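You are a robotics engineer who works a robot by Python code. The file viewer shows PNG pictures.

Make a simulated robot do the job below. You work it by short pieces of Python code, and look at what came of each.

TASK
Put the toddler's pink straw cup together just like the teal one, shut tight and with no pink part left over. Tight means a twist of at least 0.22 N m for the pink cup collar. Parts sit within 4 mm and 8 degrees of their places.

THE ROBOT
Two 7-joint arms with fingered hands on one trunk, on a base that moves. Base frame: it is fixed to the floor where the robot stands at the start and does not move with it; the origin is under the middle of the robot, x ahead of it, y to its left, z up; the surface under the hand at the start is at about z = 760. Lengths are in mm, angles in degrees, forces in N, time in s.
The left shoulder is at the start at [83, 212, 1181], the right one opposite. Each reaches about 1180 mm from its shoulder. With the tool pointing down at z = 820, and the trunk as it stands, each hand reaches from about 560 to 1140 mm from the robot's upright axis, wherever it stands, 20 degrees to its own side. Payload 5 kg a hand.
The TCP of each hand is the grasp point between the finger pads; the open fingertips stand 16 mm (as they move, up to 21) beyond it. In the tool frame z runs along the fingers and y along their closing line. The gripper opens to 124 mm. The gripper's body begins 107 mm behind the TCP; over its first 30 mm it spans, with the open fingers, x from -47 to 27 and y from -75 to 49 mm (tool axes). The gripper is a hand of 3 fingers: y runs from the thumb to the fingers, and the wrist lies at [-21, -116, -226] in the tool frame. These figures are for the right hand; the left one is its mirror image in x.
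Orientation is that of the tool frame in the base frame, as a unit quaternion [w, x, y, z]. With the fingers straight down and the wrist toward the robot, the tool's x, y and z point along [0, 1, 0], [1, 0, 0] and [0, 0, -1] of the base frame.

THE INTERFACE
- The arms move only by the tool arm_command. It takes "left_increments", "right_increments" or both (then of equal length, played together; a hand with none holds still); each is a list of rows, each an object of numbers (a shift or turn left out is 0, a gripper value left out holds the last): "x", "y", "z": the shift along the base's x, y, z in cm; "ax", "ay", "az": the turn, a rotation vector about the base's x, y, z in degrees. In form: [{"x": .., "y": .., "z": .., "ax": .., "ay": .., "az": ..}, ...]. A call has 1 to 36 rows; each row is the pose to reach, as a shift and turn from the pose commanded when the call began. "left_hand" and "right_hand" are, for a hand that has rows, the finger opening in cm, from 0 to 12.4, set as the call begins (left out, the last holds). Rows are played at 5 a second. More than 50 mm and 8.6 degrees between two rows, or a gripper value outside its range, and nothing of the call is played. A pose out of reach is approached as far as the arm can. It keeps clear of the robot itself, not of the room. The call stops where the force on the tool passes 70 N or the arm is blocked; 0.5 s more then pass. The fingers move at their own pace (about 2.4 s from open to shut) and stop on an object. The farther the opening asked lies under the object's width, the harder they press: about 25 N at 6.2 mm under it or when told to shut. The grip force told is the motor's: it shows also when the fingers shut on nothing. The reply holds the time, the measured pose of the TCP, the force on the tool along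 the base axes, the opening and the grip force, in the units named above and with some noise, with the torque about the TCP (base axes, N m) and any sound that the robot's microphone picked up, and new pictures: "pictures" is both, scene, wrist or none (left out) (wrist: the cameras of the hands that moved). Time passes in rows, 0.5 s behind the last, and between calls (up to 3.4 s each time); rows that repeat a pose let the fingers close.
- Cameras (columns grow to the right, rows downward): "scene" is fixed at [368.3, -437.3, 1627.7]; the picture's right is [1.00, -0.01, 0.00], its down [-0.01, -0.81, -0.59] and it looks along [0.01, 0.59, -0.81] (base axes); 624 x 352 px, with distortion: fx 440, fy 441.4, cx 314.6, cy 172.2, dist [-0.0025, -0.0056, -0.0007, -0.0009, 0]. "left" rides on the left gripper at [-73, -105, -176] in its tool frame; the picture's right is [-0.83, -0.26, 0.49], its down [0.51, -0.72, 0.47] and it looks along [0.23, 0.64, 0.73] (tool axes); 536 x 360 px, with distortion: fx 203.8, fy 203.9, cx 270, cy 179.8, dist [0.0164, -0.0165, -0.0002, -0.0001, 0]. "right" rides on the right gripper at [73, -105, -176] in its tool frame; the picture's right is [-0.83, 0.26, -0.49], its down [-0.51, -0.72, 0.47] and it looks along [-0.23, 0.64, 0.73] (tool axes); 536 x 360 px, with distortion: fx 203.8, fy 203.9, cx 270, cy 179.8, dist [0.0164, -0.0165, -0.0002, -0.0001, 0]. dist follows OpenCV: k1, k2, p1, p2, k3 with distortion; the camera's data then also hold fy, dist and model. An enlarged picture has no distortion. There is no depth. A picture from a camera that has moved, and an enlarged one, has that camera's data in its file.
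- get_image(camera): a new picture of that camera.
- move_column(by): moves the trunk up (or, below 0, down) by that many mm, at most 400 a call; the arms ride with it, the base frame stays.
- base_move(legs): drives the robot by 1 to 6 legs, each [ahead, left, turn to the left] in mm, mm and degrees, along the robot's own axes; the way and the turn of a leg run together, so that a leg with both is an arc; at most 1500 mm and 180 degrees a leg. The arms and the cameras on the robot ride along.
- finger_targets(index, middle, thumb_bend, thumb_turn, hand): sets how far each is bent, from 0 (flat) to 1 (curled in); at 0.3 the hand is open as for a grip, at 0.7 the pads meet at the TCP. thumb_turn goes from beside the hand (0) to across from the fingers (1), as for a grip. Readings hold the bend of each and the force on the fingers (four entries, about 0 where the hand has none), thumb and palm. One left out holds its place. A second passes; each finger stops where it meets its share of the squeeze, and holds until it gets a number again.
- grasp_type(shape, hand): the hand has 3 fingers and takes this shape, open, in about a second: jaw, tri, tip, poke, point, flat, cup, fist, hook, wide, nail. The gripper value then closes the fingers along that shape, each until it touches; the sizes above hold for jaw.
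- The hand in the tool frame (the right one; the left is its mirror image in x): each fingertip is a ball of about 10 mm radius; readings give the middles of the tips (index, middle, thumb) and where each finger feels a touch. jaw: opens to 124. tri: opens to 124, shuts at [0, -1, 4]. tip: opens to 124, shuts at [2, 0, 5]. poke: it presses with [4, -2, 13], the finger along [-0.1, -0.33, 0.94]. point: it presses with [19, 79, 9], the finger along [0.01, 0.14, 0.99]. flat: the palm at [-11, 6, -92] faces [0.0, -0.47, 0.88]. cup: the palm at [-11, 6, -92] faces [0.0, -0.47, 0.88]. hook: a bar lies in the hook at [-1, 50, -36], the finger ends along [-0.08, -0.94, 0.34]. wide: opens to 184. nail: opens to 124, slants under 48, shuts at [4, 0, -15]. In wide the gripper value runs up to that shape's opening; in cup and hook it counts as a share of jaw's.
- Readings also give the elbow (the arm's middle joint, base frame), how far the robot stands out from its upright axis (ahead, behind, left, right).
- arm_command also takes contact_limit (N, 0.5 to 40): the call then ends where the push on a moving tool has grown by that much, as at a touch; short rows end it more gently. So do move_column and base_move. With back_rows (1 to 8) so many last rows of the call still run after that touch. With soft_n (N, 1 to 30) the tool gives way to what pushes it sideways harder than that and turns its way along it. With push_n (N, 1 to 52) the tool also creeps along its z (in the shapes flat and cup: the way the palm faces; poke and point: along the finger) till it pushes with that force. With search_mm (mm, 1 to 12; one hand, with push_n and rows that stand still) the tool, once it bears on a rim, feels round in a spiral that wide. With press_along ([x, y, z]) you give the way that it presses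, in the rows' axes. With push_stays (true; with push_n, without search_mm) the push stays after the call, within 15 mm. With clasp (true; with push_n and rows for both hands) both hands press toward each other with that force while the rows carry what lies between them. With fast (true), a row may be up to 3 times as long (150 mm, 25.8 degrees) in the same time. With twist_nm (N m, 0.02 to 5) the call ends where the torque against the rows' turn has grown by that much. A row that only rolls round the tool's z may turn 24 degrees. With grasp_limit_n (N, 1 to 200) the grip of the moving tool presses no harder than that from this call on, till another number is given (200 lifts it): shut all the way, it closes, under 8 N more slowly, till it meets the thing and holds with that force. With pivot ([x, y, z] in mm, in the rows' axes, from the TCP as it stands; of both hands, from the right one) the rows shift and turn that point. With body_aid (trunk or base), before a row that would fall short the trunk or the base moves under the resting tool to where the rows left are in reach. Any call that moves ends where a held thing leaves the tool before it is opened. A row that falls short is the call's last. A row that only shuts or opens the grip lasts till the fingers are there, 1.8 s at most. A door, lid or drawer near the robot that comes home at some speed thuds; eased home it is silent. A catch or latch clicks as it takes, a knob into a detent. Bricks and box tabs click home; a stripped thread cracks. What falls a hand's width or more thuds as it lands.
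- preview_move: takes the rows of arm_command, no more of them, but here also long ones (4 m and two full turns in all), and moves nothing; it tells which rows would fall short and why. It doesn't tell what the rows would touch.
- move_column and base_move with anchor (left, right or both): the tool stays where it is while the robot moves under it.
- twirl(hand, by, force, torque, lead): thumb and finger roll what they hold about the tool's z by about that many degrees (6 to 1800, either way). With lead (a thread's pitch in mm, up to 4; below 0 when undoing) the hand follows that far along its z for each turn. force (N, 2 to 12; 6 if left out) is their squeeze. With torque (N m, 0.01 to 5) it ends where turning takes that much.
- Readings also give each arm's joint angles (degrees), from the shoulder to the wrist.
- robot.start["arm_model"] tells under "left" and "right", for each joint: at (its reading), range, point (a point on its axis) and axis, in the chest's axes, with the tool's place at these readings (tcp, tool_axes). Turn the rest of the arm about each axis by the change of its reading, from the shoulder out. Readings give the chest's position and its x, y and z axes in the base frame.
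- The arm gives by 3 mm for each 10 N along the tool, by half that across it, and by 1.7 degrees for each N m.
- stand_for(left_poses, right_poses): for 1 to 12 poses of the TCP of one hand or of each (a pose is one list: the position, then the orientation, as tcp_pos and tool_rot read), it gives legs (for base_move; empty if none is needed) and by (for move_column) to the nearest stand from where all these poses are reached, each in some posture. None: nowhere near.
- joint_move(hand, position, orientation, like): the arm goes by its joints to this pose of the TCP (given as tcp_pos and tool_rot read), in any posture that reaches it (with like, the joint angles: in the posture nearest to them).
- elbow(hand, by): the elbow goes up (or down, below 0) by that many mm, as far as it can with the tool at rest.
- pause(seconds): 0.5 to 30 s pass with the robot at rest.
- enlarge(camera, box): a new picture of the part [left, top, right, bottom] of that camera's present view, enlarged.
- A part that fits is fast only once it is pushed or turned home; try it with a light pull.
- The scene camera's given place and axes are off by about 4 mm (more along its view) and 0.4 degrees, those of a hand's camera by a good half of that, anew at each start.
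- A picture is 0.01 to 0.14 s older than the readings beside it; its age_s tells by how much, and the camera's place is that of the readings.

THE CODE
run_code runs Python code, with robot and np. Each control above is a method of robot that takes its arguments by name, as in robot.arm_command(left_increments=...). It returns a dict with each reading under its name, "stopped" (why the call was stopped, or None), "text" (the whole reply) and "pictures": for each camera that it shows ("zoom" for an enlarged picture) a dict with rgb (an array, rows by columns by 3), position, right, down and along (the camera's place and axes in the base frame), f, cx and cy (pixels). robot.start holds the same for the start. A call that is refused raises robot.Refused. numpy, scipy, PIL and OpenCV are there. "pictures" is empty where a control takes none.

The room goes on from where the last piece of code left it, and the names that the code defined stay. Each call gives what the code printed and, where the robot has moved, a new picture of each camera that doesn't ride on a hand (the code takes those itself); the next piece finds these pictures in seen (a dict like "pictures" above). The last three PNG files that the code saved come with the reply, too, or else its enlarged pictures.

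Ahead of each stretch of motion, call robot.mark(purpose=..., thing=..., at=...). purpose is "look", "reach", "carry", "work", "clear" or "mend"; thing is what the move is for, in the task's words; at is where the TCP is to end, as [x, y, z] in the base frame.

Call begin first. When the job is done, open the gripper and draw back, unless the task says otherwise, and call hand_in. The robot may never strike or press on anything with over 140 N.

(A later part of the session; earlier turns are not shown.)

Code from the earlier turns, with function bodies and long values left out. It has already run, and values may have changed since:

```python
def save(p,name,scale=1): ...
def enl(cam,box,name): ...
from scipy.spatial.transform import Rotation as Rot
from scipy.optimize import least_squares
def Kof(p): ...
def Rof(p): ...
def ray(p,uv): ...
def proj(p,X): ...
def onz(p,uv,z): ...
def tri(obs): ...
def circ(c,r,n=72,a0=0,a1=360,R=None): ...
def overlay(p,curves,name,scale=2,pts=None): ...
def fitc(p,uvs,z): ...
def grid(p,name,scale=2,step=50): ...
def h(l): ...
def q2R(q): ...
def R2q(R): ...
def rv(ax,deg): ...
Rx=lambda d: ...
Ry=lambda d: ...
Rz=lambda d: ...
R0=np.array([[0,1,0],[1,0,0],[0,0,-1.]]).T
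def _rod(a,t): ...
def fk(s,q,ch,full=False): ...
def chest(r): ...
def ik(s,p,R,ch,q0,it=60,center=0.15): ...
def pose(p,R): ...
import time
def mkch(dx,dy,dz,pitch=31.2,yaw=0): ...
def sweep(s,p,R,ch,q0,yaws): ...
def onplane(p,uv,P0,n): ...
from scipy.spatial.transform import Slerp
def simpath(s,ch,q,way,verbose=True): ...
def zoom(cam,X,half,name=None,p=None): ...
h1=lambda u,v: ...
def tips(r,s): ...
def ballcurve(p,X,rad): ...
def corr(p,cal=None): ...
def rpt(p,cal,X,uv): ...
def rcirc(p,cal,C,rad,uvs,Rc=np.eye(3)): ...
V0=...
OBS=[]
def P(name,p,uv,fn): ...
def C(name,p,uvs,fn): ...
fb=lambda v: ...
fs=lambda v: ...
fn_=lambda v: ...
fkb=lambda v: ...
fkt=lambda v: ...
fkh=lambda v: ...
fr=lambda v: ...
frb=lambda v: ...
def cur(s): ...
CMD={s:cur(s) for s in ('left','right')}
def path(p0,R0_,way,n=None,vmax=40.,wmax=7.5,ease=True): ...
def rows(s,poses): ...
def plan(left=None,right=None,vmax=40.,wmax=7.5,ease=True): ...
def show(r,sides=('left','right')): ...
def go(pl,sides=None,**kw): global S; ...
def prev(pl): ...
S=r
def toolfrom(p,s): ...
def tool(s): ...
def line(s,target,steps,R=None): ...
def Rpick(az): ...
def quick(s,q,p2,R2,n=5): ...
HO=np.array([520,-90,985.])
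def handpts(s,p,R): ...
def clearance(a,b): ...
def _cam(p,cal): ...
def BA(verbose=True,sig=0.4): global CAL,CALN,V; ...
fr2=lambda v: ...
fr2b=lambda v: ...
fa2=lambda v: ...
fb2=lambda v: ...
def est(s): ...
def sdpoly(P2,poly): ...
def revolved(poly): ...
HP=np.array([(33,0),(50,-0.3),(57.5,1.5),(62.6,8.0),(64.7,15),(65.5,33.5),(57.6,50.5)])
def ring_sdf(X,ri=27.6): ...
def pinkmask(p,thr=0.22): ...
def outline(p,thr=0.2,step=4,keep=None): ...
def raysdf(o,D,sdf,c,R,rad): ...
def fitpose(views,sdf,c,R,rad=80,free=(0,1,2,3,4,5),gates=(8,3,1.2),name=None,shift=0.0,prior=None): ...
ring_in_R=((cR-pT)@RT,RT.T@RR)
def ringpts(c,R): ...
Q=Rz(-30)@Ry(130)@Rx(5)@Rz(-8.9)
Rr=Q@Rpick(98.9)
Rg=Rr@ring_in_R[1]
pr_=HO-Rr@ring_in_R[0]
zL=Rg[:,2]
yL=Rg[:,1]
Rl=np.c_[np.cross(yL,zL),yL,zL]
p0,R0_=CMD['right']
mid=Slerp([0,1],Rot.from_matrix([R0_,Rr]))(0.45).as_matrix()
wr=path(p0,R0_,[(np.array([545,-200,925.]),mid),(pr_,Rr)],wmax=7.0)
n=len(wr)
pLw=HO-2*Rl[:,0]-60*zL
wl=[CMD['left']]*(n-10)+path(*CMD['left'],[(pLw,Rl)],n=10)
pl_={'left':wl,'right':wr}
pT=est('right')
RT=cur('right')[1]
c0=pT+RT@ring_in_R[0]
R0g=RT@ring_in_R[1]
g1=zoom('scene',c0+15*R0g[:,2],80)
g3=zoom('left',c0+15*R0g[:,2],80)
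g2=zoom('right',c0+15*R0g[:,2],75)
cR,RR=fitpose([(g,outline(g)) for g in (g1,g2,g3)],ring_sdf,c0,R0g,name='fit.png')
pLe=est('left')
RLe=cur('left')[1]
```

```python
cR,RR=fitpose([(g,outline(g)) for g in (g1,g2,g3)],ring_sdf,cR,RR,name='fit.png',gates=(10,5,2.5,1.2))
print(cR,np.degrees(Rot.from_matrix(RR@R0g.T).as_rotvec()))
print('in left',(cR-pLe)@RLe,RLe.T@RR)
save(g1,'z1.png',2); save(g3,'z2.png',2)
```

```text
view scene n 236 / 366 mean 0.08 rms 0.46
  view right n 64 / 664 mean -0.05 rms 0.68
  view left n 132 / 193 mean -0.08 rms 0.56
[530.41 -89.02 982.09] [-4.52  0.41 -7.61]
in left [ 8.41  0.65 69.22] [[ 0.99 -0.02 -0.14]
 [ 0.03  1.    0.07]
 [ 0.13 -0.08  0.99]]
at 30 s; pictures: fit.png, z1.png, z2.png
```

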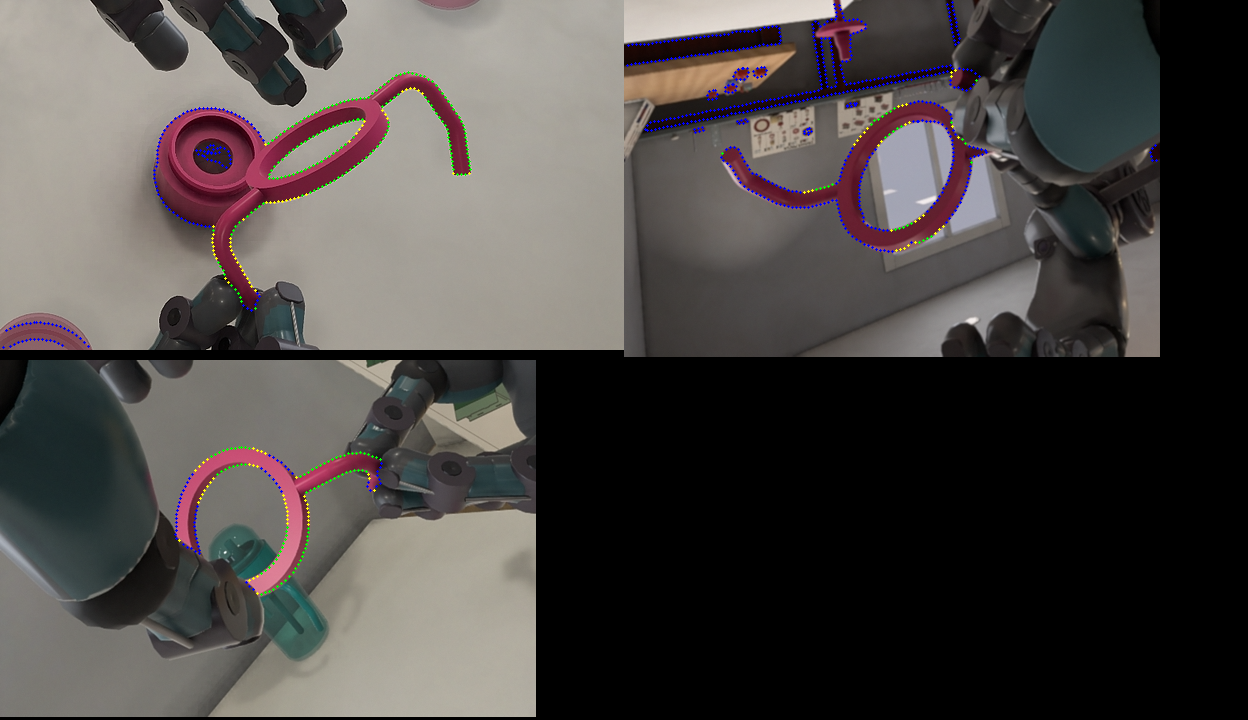

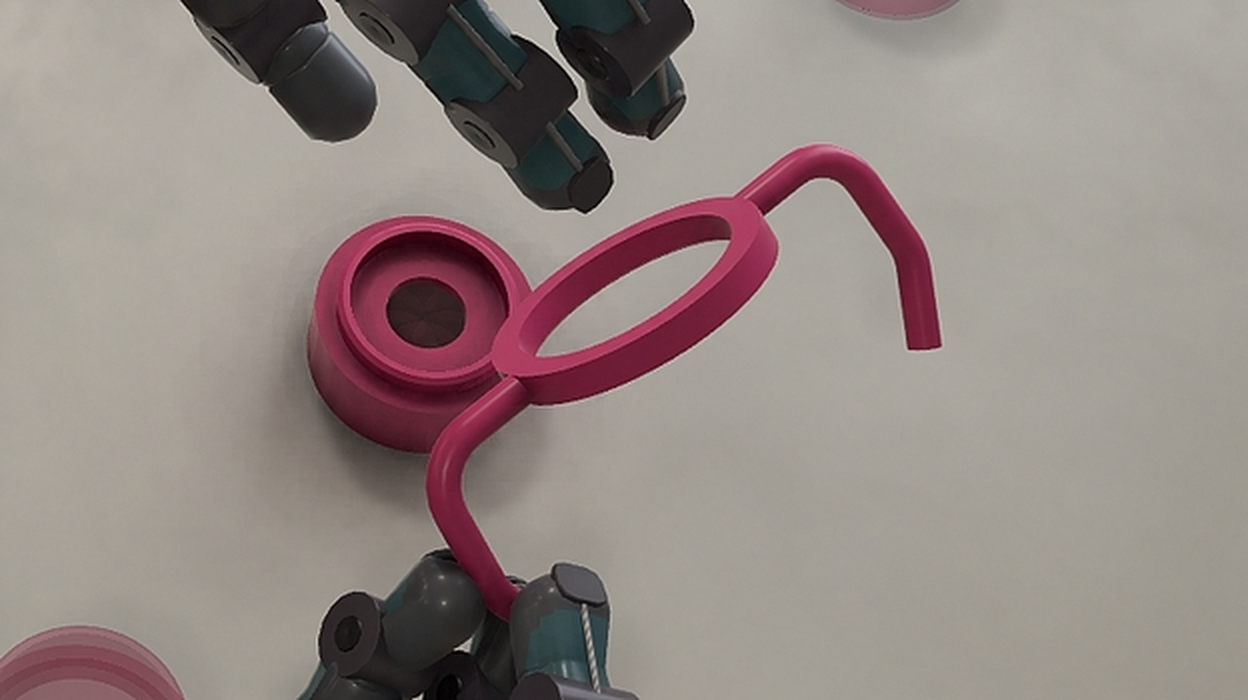

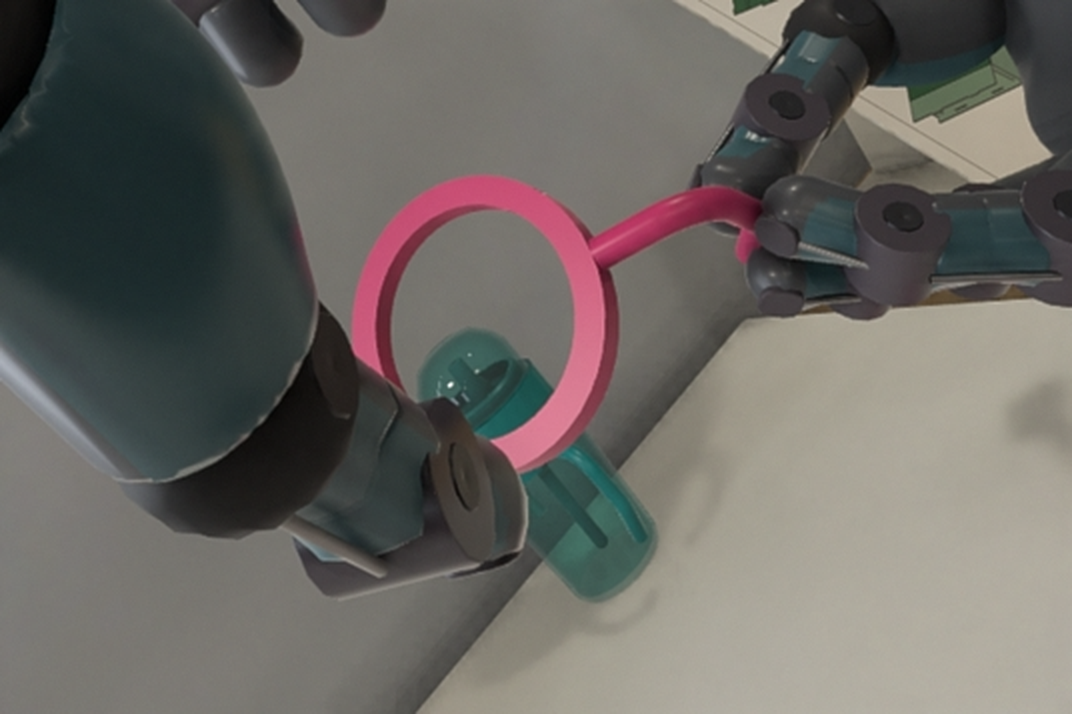

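```python
def viewobs(p,uv,sdf,c,R,rad=80,gates=(5,2,1.0),neff=30,sym=False):
    q=corr(p); o=q['position']; D=np.atleast_2d(ray(q,uv)); Rc=Rof(q); c=np.array(c,float); x=np.zeros(6)
    un=lambda x:(c+x[:3],Rot.from_rotvec(np.radians(x[3:])).as_matrix()@R)
    for g in gates:
        s=np.abs(raysdf(o,D,sdf,*un(x),rad))<g
        res=lambda x:np.r_[raysdf(o,D[s],sdf,*un(x),rad),x*0.03]
        jac=lambda x:np.stack([(res(x+e*0.05)-res(x-e*0.05))/0.1 for e in np.eye(6)],1)
        x=least_squares(res,x,jac=jac,loss='cauchy',f_scale=g/4,max_nfev=10).x
    J=jac(x)[:-6]; r_=res(x)[:-6]; cc,RR=un(x)
    T6=np.kron(np.eye(2),Rc); I=T6@(J.T@J)@T6.T*min(1,neff/len(J))
    w,U=np.linalg.eigh(I); L=(U*np.sqrt(np.maximum(w,0))).T
    print('  ',p['cam'],'n',len(J),'/',len(D),'mean %.2f rms %.2f'%(r_.mean(),r_.std()),'dx',x)
    return dict(p=p,c=Rc@(cc-o),R=Rc@RR,L=L,cw=cc,Rw=RR)
def addpose(name,obs,c,R):
    for i,k in enumerate('xyz'): V0[name+k]=float(c[i]); V0[name+'r'+k]=0.; V.pop(name+k,None); V.pop(name+'r'+k,None)
    POSE[name]=R.copy()
    for ob in obs:
        def f(v,cal,ob=ob):
            cc,RR=getpose(name,v); o,Rc=_cam(ob['p'],cal)
            return ob['L']@np.r_[Rc@(cc-o)-ob['c'],np.degrees(Rot.from_matrix(Rc@RR@ob['R'].T).as_rotvec())]
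        OBS.append((name,f))
POSE={}
def getpose(name,v=None):
    v=v or V
    return np.array([v[name+k] for k in 'xyz']),Rot.from_rotvec(np.radians([v[name+'r'+k] for k in 'xyz'])).as_matrix()@POSE[name]
obs=[viewobs(g,outline(g),ring_sdf,cR,RR) for g in (g1,g2,g3)]
addpose('ho',obs,cR,RR)
t0=time.time(); BA(); print(time.time()-t0)
print({k:v.round(1) for k,v in CALN.items() if isinstance(k,tuple)})
cR,RR=getpose('ho'); print('in left',(cR-pLe)@RLe,RLe.T@RR)
```

```text
scene n 233 / 366 mean 0.04 rms 0.32 dx [-1.86 -3.4   5.37 -0.19 -0.19  0.39]
   right n 233 / 664 mean -0.19 rms 0.36 dx [-3.42 -1.29 -1.21 -0.16 -0.7   0.58]
   left n 176 / 193 mean -0.02 rms 0.22 dx [-0.75  2.11  0.48 -1.53 -0.77  0.47]
cx=405.3(0.4) cy=-144.1(0.5) zt=760.4(0.3) hb=75.2(0.4) hn=102.3(0.3) rb=27.9(0.1) rs=32.8(0.1) rn=26.7(0.1) rni=25.0(50.0) kx=515.4(0.5) ky=12.3(0.6) kh=26.0(0.3) kr=32.9(0.1) khr=12.0(0.1) rx=540.1(0.5) ry=-136.1(0.6) rh=6.8(0.3) ro=35.0(0.1) ax=531.4(0.5) ay=-80.9(0.6) az=817.2(0.4) bx=549.1(0.5) by=-191.6(0.6) sx=516.8(0.7) sy=240.8(0.7) sz=894.4(0.8) tx=848.4(0.9) ty=-219.6(0.8) tz=895.8(1.0) r2x=539.7(0.5) r2y=-134.9(0.6) a2x=530.4(0.5) a2y=-79.9(0.7) b2x=549.3(0.5) b2y=-190.5(0.6) hox=528.6(0.5) horx=-0.3(0.2) hoy=-89.3(0.7) hory=-0.5(0.2) hoz=981.8(0.6) horz=0.3(0.2)
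{'scene': array([1.63, 2.1 , 7.51, 0.02, 0.33, 0.33]), 'left': array([ 3.27,  1.29, -1.58,  0.35,  0.01,  0.03]), 'right': array([-0.69,  1.09, -0.99,  0.04, -0.36, -0.3 ])}
big: cupb:0.7 cupb:1.0 kb:0.7 ring:0.9 cupb:0.9 r2:0.9 cupn:0.8 ho:1.1
12.267341613769531
{('left', np.float64(253.8), np.float64(100.7), np.float64(1195.3)): array([-0.1,  0.2, -0.5]), ('right', np.float64(271.7), np.float64(-235.4), np.float64(1231.6)): array([0.4, 0.1, 0. ]), ('right', np.float64(548.3), np.float64(-162.2), np.float64(1229.9)): array([-0.2,  0.3,  0.2]), ('left', np.float64(526.1), np.float64(174.7), np.float64(1192.8)): array([0.5, 0.1, 0.2]), ('left', np.float64(452.6), np.float64(-45.4), np.float64(1051.5)): array([ 0.6, -0.3, -0. ]), ('left', np.float64(246.6), np.float64(44.7), np.float64(1105.1)): array([-1. ,  0.7, -1. ]), ('right', np.float64(475.6), np.float64(-397.8), np.float64(976.2)): array([-0.1, -0.1, -0.8]), ('right', np.float64(570.4), np.float64(-361.5), np.float64(947.3)): array([ 0.3, -0. ,  0.1]), ('left', np.float64(287.5), np.float64(32.7), np.float64(1043.8)): array([-0.6, -1.2, -0.2])}
in left [ 6.89 -0.09 68.46] [[ 0.99 -0.02 -0.13]
 [ 0.03  1.    0.08]
 [ 0.13 -0.09  0.99]]
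at 30 s; pictures: none, as the robot has not moved
```

```python
Rl=RR.copy(); pLg=cR-Rl@np.array([2,0,3.5])
robot.mark(purpose='reach',thing='pink handle ring',at=[float(x) for x in pLg.round()])
dpl=np.array([0,0.8,1.0])
pl_=plan(left=[(pLg-25*Rl[:,2]-dpl,Rl),(pLg-dpl,Rl)],vmax=16)
r=go(pl_,left_hand=8.4,sides=('left','right'))
g1=zoom('scene',cR+15*RR[:,2],80,'z1.png'); g3=zoom('left',cR+15*RR[:,2],80,'z2.png'); g2=zoom('right',cR+15*RR[:,2],75)
c2,R2=fitpose([(g,outline(g)) for g in (g1,g2,g3)],ring_sdf,cR,RR,name='fit.png',gates=(6,2.5,1.2))
pLe=est('left'); RLe=cur('left')[1]; print(c2,'in left',(c2-pLe)@RLe,np.degrees(Rot.from_matrix(RLe.T@R2).as_rotvec()))
```

```text
t 31.9 stopped None
left [524.4 -88.3 981.5] dp [-0.73  0.83 -1.09] dR [ 0.21 -0.02  0.17] F [-0.5, 0.1, 0.6] T [-0.04, -0.04, -0.01] w 83.7 g 0.1
   ff [0.1, 0.1, 0.0, 0.0, 0.0, 0.0] tips [[-8.5, 50.6, 4.2], [15.2, 51.8, 5.3], [0.3, -53.0, 3.3]] q [75.7, 41.9, -49.7, 108.4, 68.4, -13.8, -14.0] elb [92.8, 439.7, 928.3]
right [ 501.  -155.2  948.9] dp [2.42 0.94 1.08] dR [-0.16 -0.12  0.24] F [-0.7, 0.2, 0.1] T [-0.02, 0.03, 0.01] w 1.1 g 15.4
   ff [12.4, 2.9, 0.1, 0.0, 13.8, 0.0] tips [[8.2, 7.5, 5.0], [-14.9, 8.5, 3.8], [0.3, -14.3, 3.0]] q [75.4, 40.3, -39.5, 87.2, -56.3, 76.1, -32.6] elb [88.0, -575.6, 930.3]
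  >> right_touch: [[7.3, 1.1, 5.1], [-12.3, 2.7, 9.3], [2.3, -6.3, 5.0]]
  >> left joints allow a turn about the tool's z of: [0.0, -150.0]
  view scene n 190 / 329 mean -0.01 rms 0.47
  view right n 216 / 642 mean -0.19 rms 0.52
  view left n 150 / 165 mean 0.00 rms 0.40
[528.5  -88.97 981.76] in left [3.06 0.9  2.97] [-0.26  0.24  0.2 ]
at 32 s; pictures: scene, z1.png, z2.png, fit.png
```

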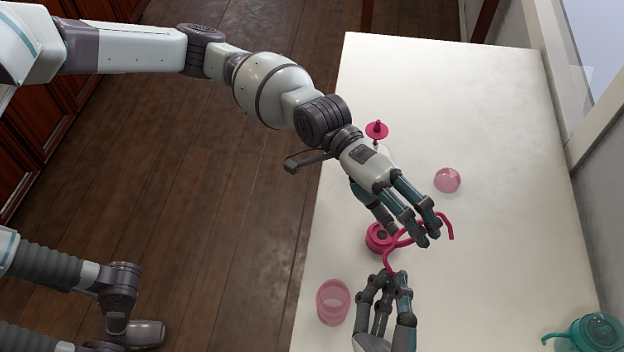

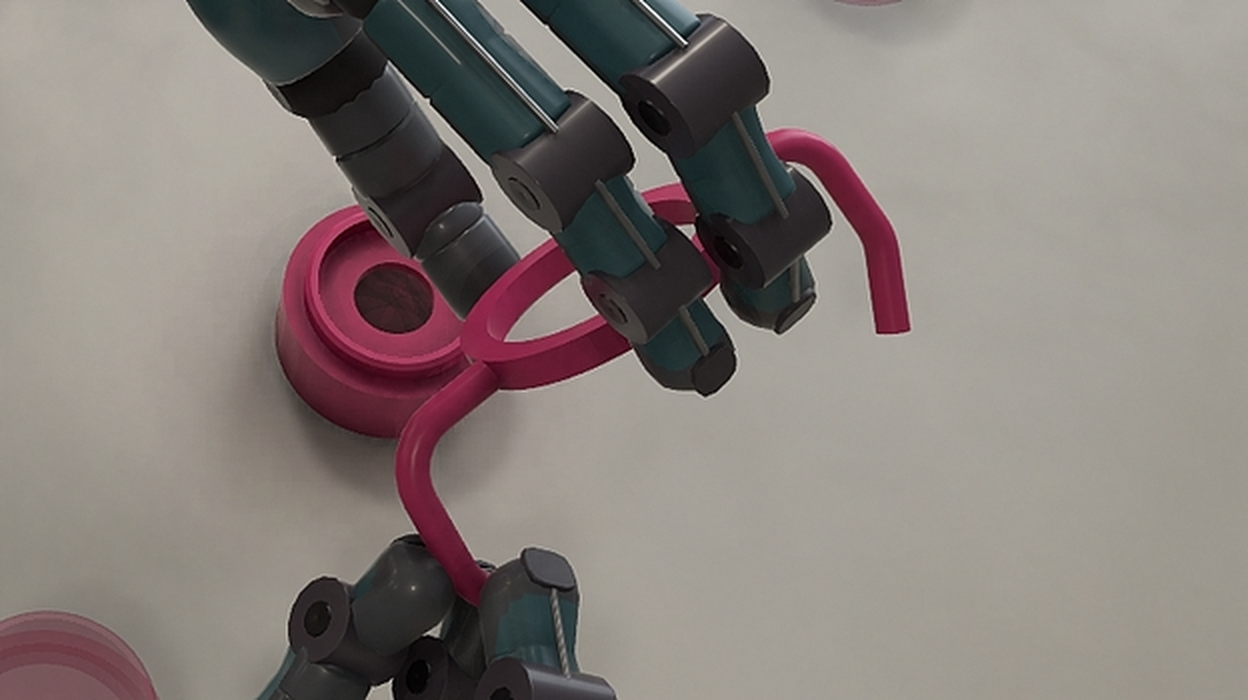

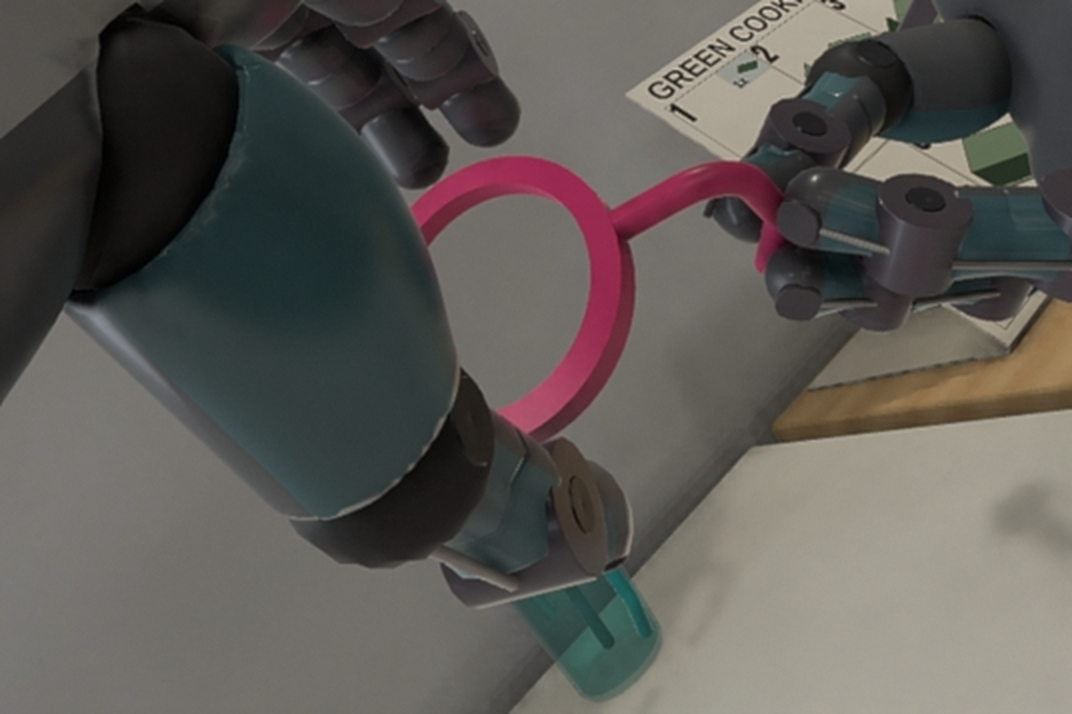

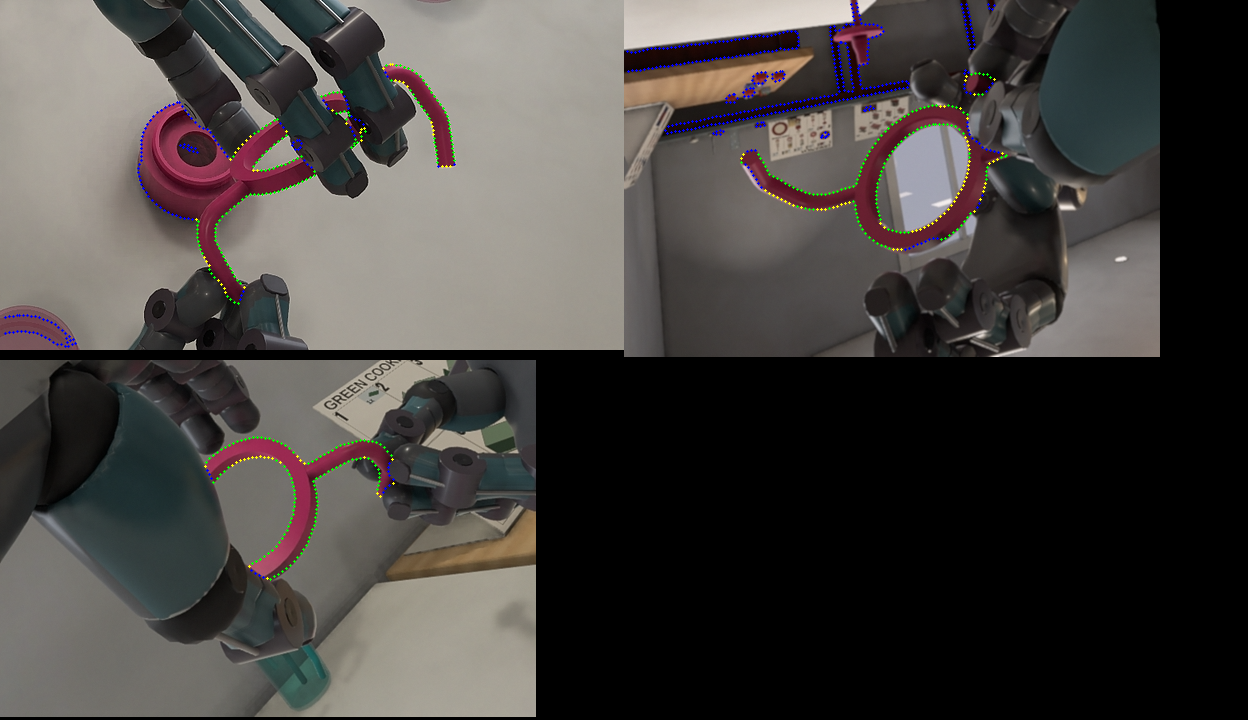

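```python
r=go({'left':[CMD['left']]*2},left_hand=0.0,grasp_limit_n=12,sides=('left','right'))
g1=zoom('scene',cR+15*RR[:,2],80,'z1.png'); g3=zoom('left',cR+15*RR[:,2],80,'z2.png'); g2=zoom('right',cR+15*RR[:,2],75)
c2,R2=fitpose([(g,outline(g)) for g in (g1,g2,g3)],ring_sdf,cR,RR,name='fit.png',gates=(6,2.5,1.2))
pLe=est('left'); RLe=cur('left')[1]; print(c2,'in left',(c2-pLe)@RLe,np.degrees(Rot.from_matrix(RLe.T@R2).as_rotvec()))
```

```text
t 33.4 stopped None
left [524.2 -88.7 981.4] dp [-0.93  0.43 -1.19] dR [ 0.17 -0.09  0.34] F [-0.1, -0.4, 0.2] T [-0.03, 0.04, -0.03] w 61.5 g 12.3
   ff [6.8, 2.6, 0.0, 0.1, 9.3, 0.0] tips [[-9.7, 39.2, 4.9], [16.4, 40.1, 4.7], [0.4, -43.0, 3.5]] q [75.6, 41.9, -49.6, 108.4, 68.2, -13.8, -13.9] elb [92.2, 436.8, 932.5]
right [ 501.1 -155.2  948.9] dp [2.52 0.94 1.08] dR [-0.07 -0.05 -0.3 ] F [-0.2, 0.4, 0.5] T [-0.01, 0.01, 0.0] w 1.2 g 15.1
   ff [12.2, 2.9, 0.0, 0.1, 13.5, 0.0] tips [[8.2, 7.5, 5.0], [-14.9, 8.5, 3.8], [0.3, -14.3, 3.0]] q [75.2, 40.5, -39.4, 87.6, -56.5, 75.5, -32.3] elb [88.6, -575.0, 925.1]
  >> left_mean force: [-0.03, 0.22, -0.1]
  >> left_touch: [[-6.7, 32.3, 5.0], [15.1, 31.5, 5.4], [1.9, -35.0, 3.1]]
  >> right_mean force: [0.1, -0.01, -0.42]
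  >> right_touch: [[6.9, 1.2, 5.0], [-13.4, 3.0, 9.6], [1.9, -5.5, 5.0]]
  >> left joints allow a turn about the tool's z of: [0.0, -150.0]
  view scene n 171 / 349 mean 0.02 rms 0.58
  view right n 204 / 632 mean -0.13 rms 0.53
  view left n 140 / 159 mean 0.06 rms 0.44
[528.08 -88.36 981.33] in left [3.12 0.2  2.51] [-0.79  0.41 -0.24]
at 33 s; pictures: scene, z1.png, z2.png, fit.png
```

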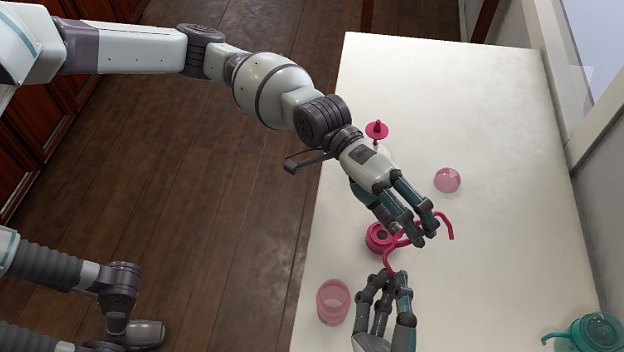

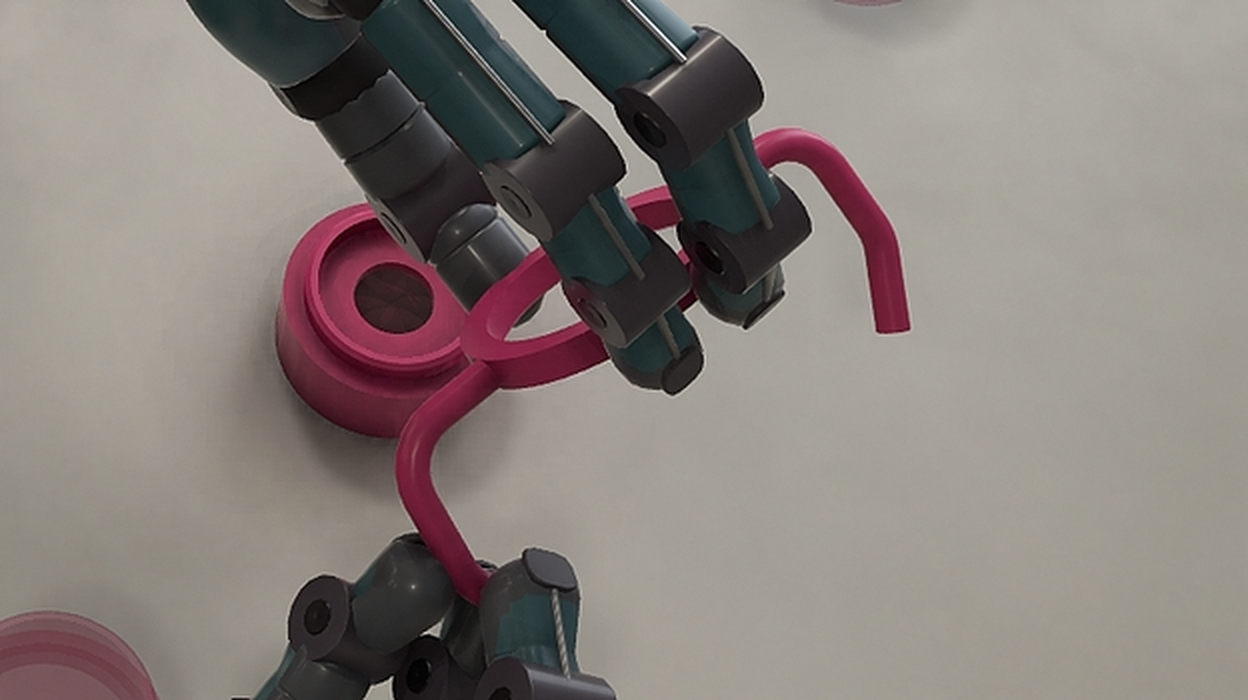

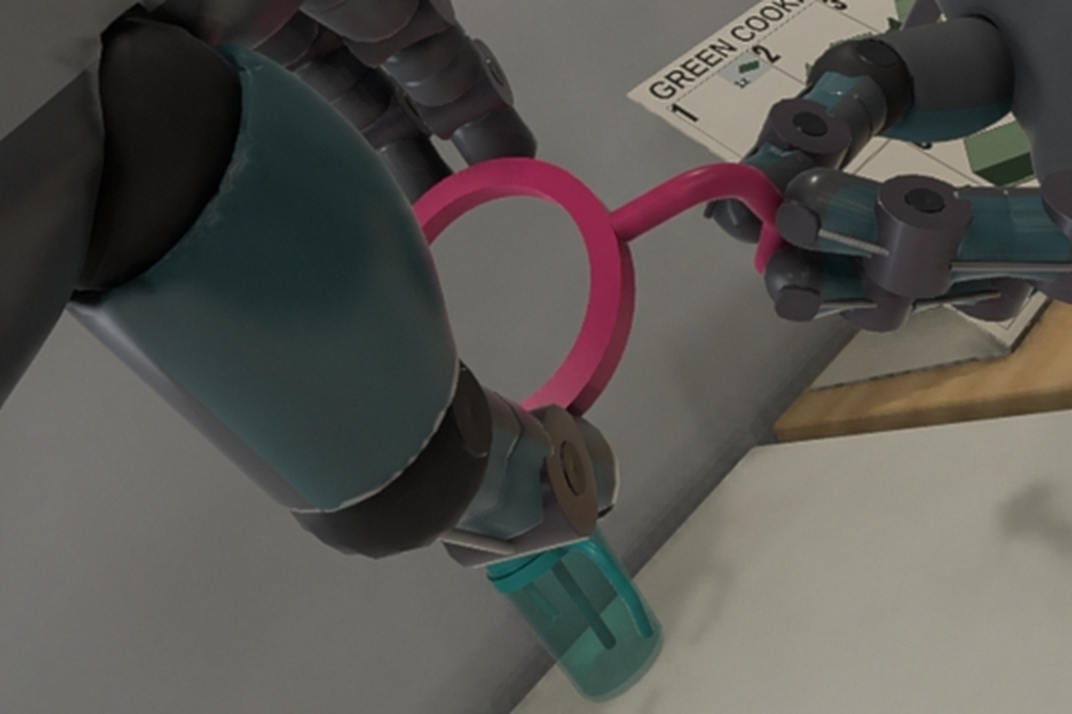

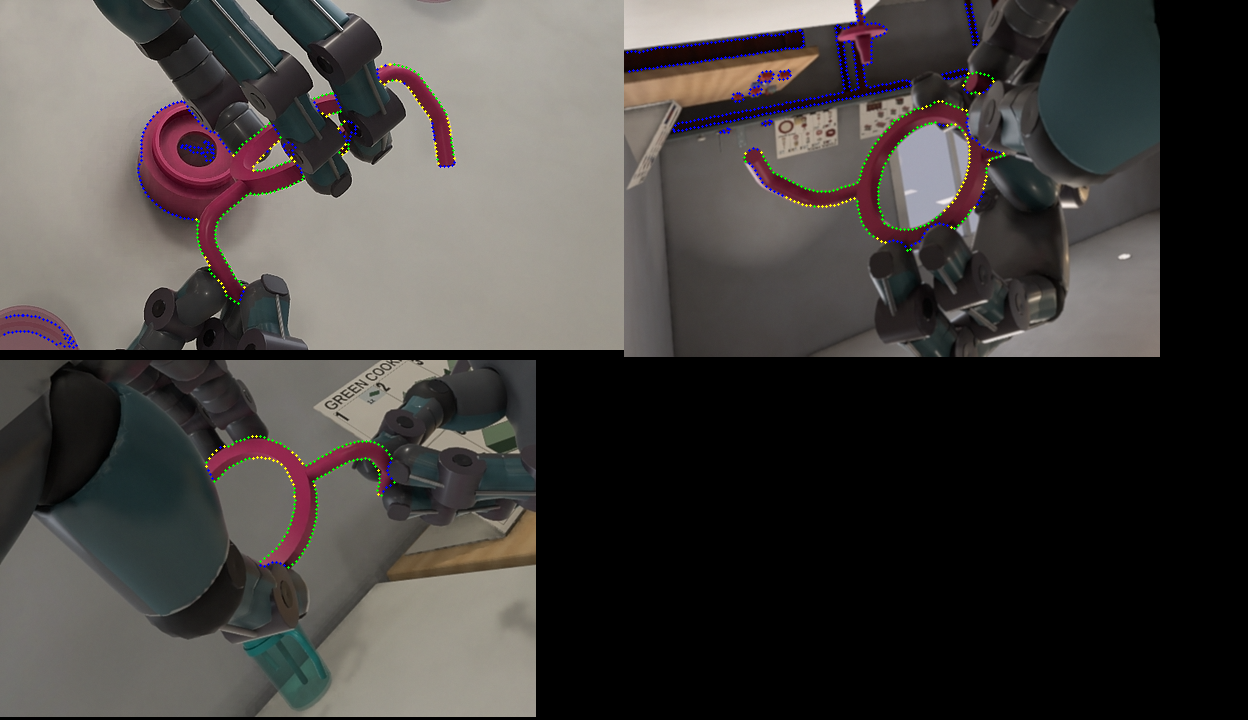

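```python
ring_in_L=((c2-pLe)@RLe,RLe.T@R2)
CUP=np.array([V['cx'],V['cy'],760.])
AZ=75
RH=Rz(AZ-90)@Rx(72)@R0
PH=CUP+[0,0,36]-3.0*RH[:,2]
p0,Rr=CMD['right']
mid=Slerp([0,1],Rot.from_matrix([Rr,RH]))(0.55).as_matrix()
hz=np.array([RH[0,2],RH[1,2],0]); hz/=np.linalg.norm(hz)
wr=[(p0,Rr)]*2+path(p0,Rr,[(p0-45*Rr[:,2],Rr),(np.array([430,-262,890.]),mid),(PH-85*hz+[0,0,12],RH),(PH-45*hz+[0,0,2],RH)],vmax=30,wmax=7.6)
n=len(wr)
RLc=Rz(AZ-90)@R0
pLo=CUP+[0,0,175]-RLc@ring_in_L[0]
wl=[CMD['left']]*9+path(*CMD['left'],[(np.array([440,-128,965.]),Slerp([0,1],Rot.from_matrix([CMD['left'][1],RLc]))(0.75).as_matrix()),(pLo,RLc)],n=n-9)
pl_={'left':wl,'right':wr}; print(n); prev(pl_)
Tt=np.array([[9,55,4],[-16,55,5],[0,-56,3],[9,65,-40],[-16,65,-40],[0,-58,-40],[0,30,-90]])
for a,b in zip(wl,wr):
    X=ringpts(a[0]+a[1]@ring_in_L[0],a[1]@ring_in_L[1]); T=Tt@b[1].T+b[0]
    dc=lambda Y:np.min(np.hypot(np.maximum(np.linalg.norm(Y[:,:2]-CUP[:2],axis=1)-33,0),np.maximum(Y[:,2]-863,0)))
    cam=b[0]+b[1]@[73,-105,-176]
    print(int(dc(X)),int(dc(T)),int(np.min(np.linalg.norm(X[:,None]-T[None],axis=2))),int(clearance(a,b)),int(cam[2]),end=' | ')
```

```text
23
every row is in reach
left fingertips at the last pose, as now bent (base frame): [[438.0, -165.0, 933.0], [446.0, -141.0, 933.0], [361.0, -135.0, 934.0]]
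right fingertips at the last pose, as now bent (base frame): [[402.0, -185.0, 805.0], [401.0, -193.0, 784.0], [381.0, -183.0, 798.0]]
108 35 51 -29 947 | 108 35 51 -29 947 | 108 38 54 -16 944 | 108 46 66 8 939 | 108 42 75 25 948 | 108 41 83 39 962 | 108 46 92 52 976 | 108 54 100 64 990 | 108 64 107 74 1002 | 107 73 112 81 1013 | 104 80 115 85 1022 | 98 86 115 86 1028 | 92 91 114 85 1031 | 85 93 113 84 1030 | 78 90 114 83 1025 | 72 81 116 82 1016 | 66 75 121 81 1003 | 60 74 122 80 987 | 54 74 117 77 969 | 47 72 108 72 950 | 38 63 98 61 931 | 33 45 93 43 925 | 32 35 94 35 922 |
at 33 s; pictures: scene
```

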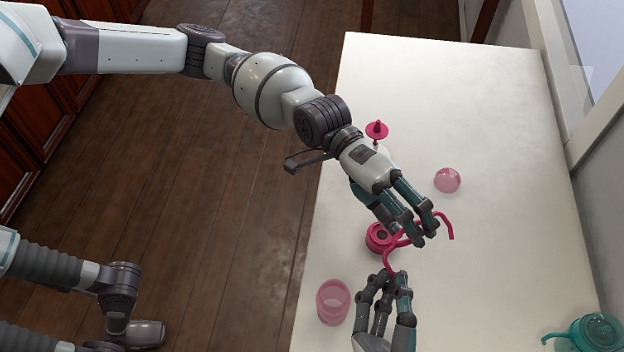

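```python
dpr=np.array([1.5,0.5,0.8])
wr=[(p0,Rr)]*2+path(p0,Rr,[(p0-45*Rr[:,2],Rr),(np.array([430,-262,890.]),mid),(PH-85*hz+[0,0,12],RH),(PH-45*hz+[0,0,2]-dpr,RH)],vmax=30,wmax=7.6)[:-2]
wr+=[(PH-d*hz-dpr,RH) for d in (50,32,17,6,0)]
n=len(wr)
wl=[CMD['left']]*9+path(*CMD['left'],[(np.array([440,-128,965.]),Slerp([0,1],Rot.from_matrix([CMD['left'][1],RLc]))(0.75).as_matrix()),(pLo,RLc)],n=n-9)
pl_={'left':wl,'right':wr}
print([round(float(np.linalg.norm(wr[i+1][0]-wr[i][0]))) for i in range(n-1)])
robot.mark(purpose='carry',thing='pink handle ring',at=[float(x) for x in pLo.round()])
r=go(pl_,right_hand=9.0)
e=est('right'); print('cup axis in right',(CUP+[0,0,36]-e)@cur('right')[1])
g1=zoom('scene',CUP+[0,0,100],110,'z1.png'); g3=zoom('left',CUP+[0,0,130],85,'z2.png'); g2=zoom('right',CUP+[0,0,110],100,'z3.png')
```

```text
[0, 14, 26, 17, 14, 13, 12, 11, 10, 9, 9, 9, 10, 12, 14, 15, 15, 15, 14, 13, 35, 18, 15, 11, 6]
t 41.1 stopped None
left [ 404.1 -147.2  937.4] dp [-0.16 -0.18 -0.11] dR [-0.   -0.    0.05] F [-1.0, -0.4, 0.3] T [0.03, -0.02, -0.02] w 60.5 g 11.5
   ff [8.2, 3.8, 0.0, 0.0, 11.4, 0.1] tips [[-7.4, 37.7, 5.3], [14.6, 38.2, 4.3], [-0.1, -43.6, 3.7]] q [80.1, 14.4, -46.1, 117.3, 26.4, -107.5, 43.9] elb [182.9, 231.9, 887.0]
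right [ 402.3 -148.   796.5] dp [-0.72 -0.69  0.37] dR [ 0.07 -0.01 -0.06] F [-0.9, -0.1, 0.2] T [0.03, -0.03, -0.02] w 89.1 g 0.1
   ff [0.0, 0.1, 0.0, 0.0, 0.1, 0.1] tips [[8.4, 54.5, 4.8], [-14.5, 55.7, 5.0], [0.2, -56.0, 3.1]] q [36.7, 40.9, -28.1, 116.8, -144.6, 22.3, -97.7] elb [-129.7, -582.7, 809.7]
  >> left_touch: [[-6.8, 30.7, 5.1], [13.9, 32.1, 4.4], [0.3, -35.0, 4.1]]
  >> left joints allow a turn about the tool's z of: [230.0, -100.0]
  >> right joints allow a turn about the tool's z of: [330.0, -130.0]
cup axis in right [0.96 1.39 3.7 ]
at 41 s; pictures: scene, z1.png, z2.png, z3.png
```

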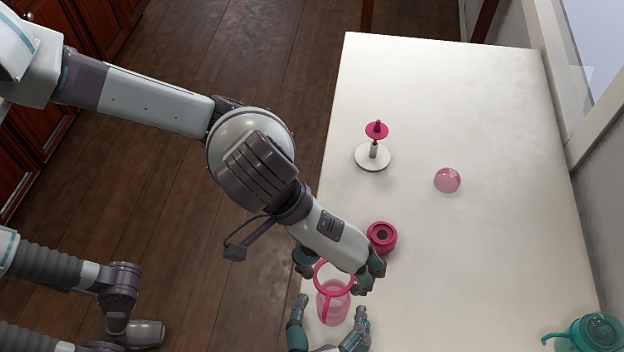

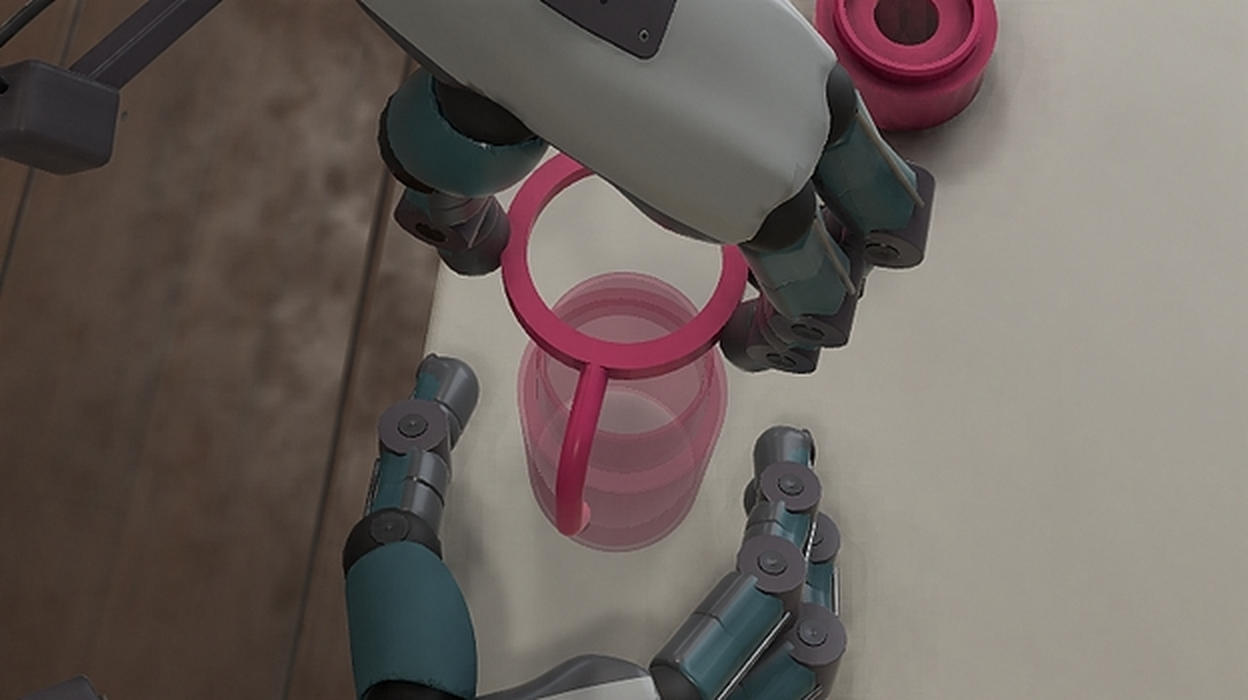

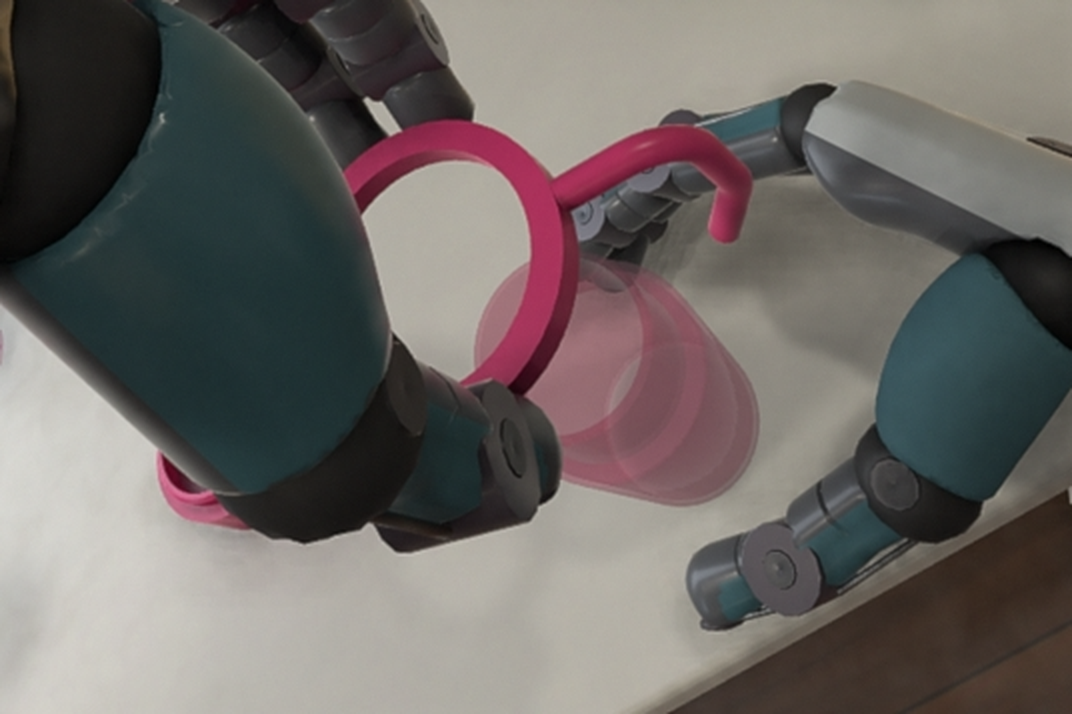

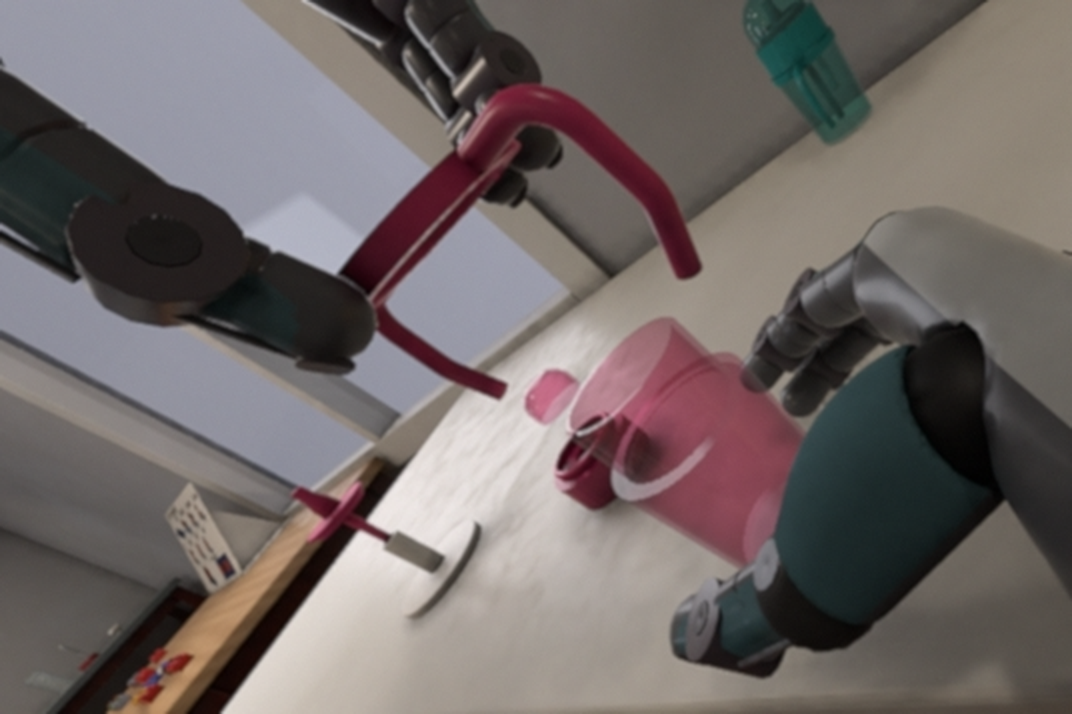

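```python
robot.mark(purpose='reach',thing='pink cup body',at=[float(x) for x in PH.round()])
Pc=CMD['right'][0]+2.4*RH[:,1]
r=go({'right':[(Pc,RH)]*3},right_hand=0.0,grasp_limit_n=22)
cs1=zoom('scene',CUP+[0,0,80],60,'z1.png'); cl1=zoom('left',CUP+[0,0,80],60,'z2.png'); cr1=zoom('right',CUP+[0,0,80],55,'z3.png')
```

```text
t 42.2 stopped None
right [ 404.1 -146.1  796.9] dp [-1.23  1.83  0.77] dR [ 0.11 -0.06 -0.01] F [0.0, 0.7, 0.5] T [-0.01, -0.02, 0.0] w 64.2 g 0.0
   ff [0.0, 0.0, 0.1, 0.1, 0.0, 0.0] tips [[7.7, 41.4, 5.3], [-15.0, 40.3, 4.8], [0.2, -43.2, 3.5]] q [36.9, 40.8, -28.3, 116.6, -144.5, 22.2, -97.8] elb [-127.0, -582.4, 814.2]
  >> left_mean force: [0.12, -0.14, 0.0]
  >> left_touch: [[-6.5, 31.2, 5.2], [14.2, 31.8, 5.0], [1.1, -35.2, 2.5]]
  >> right_mean force: [-0.24, 0.0, -0.09]
  >> right joints allow a turn about the tool's z of: [330.0, -130.0]
at 42 s; pictures: scene, z1.png, z2.png, z3.png
```

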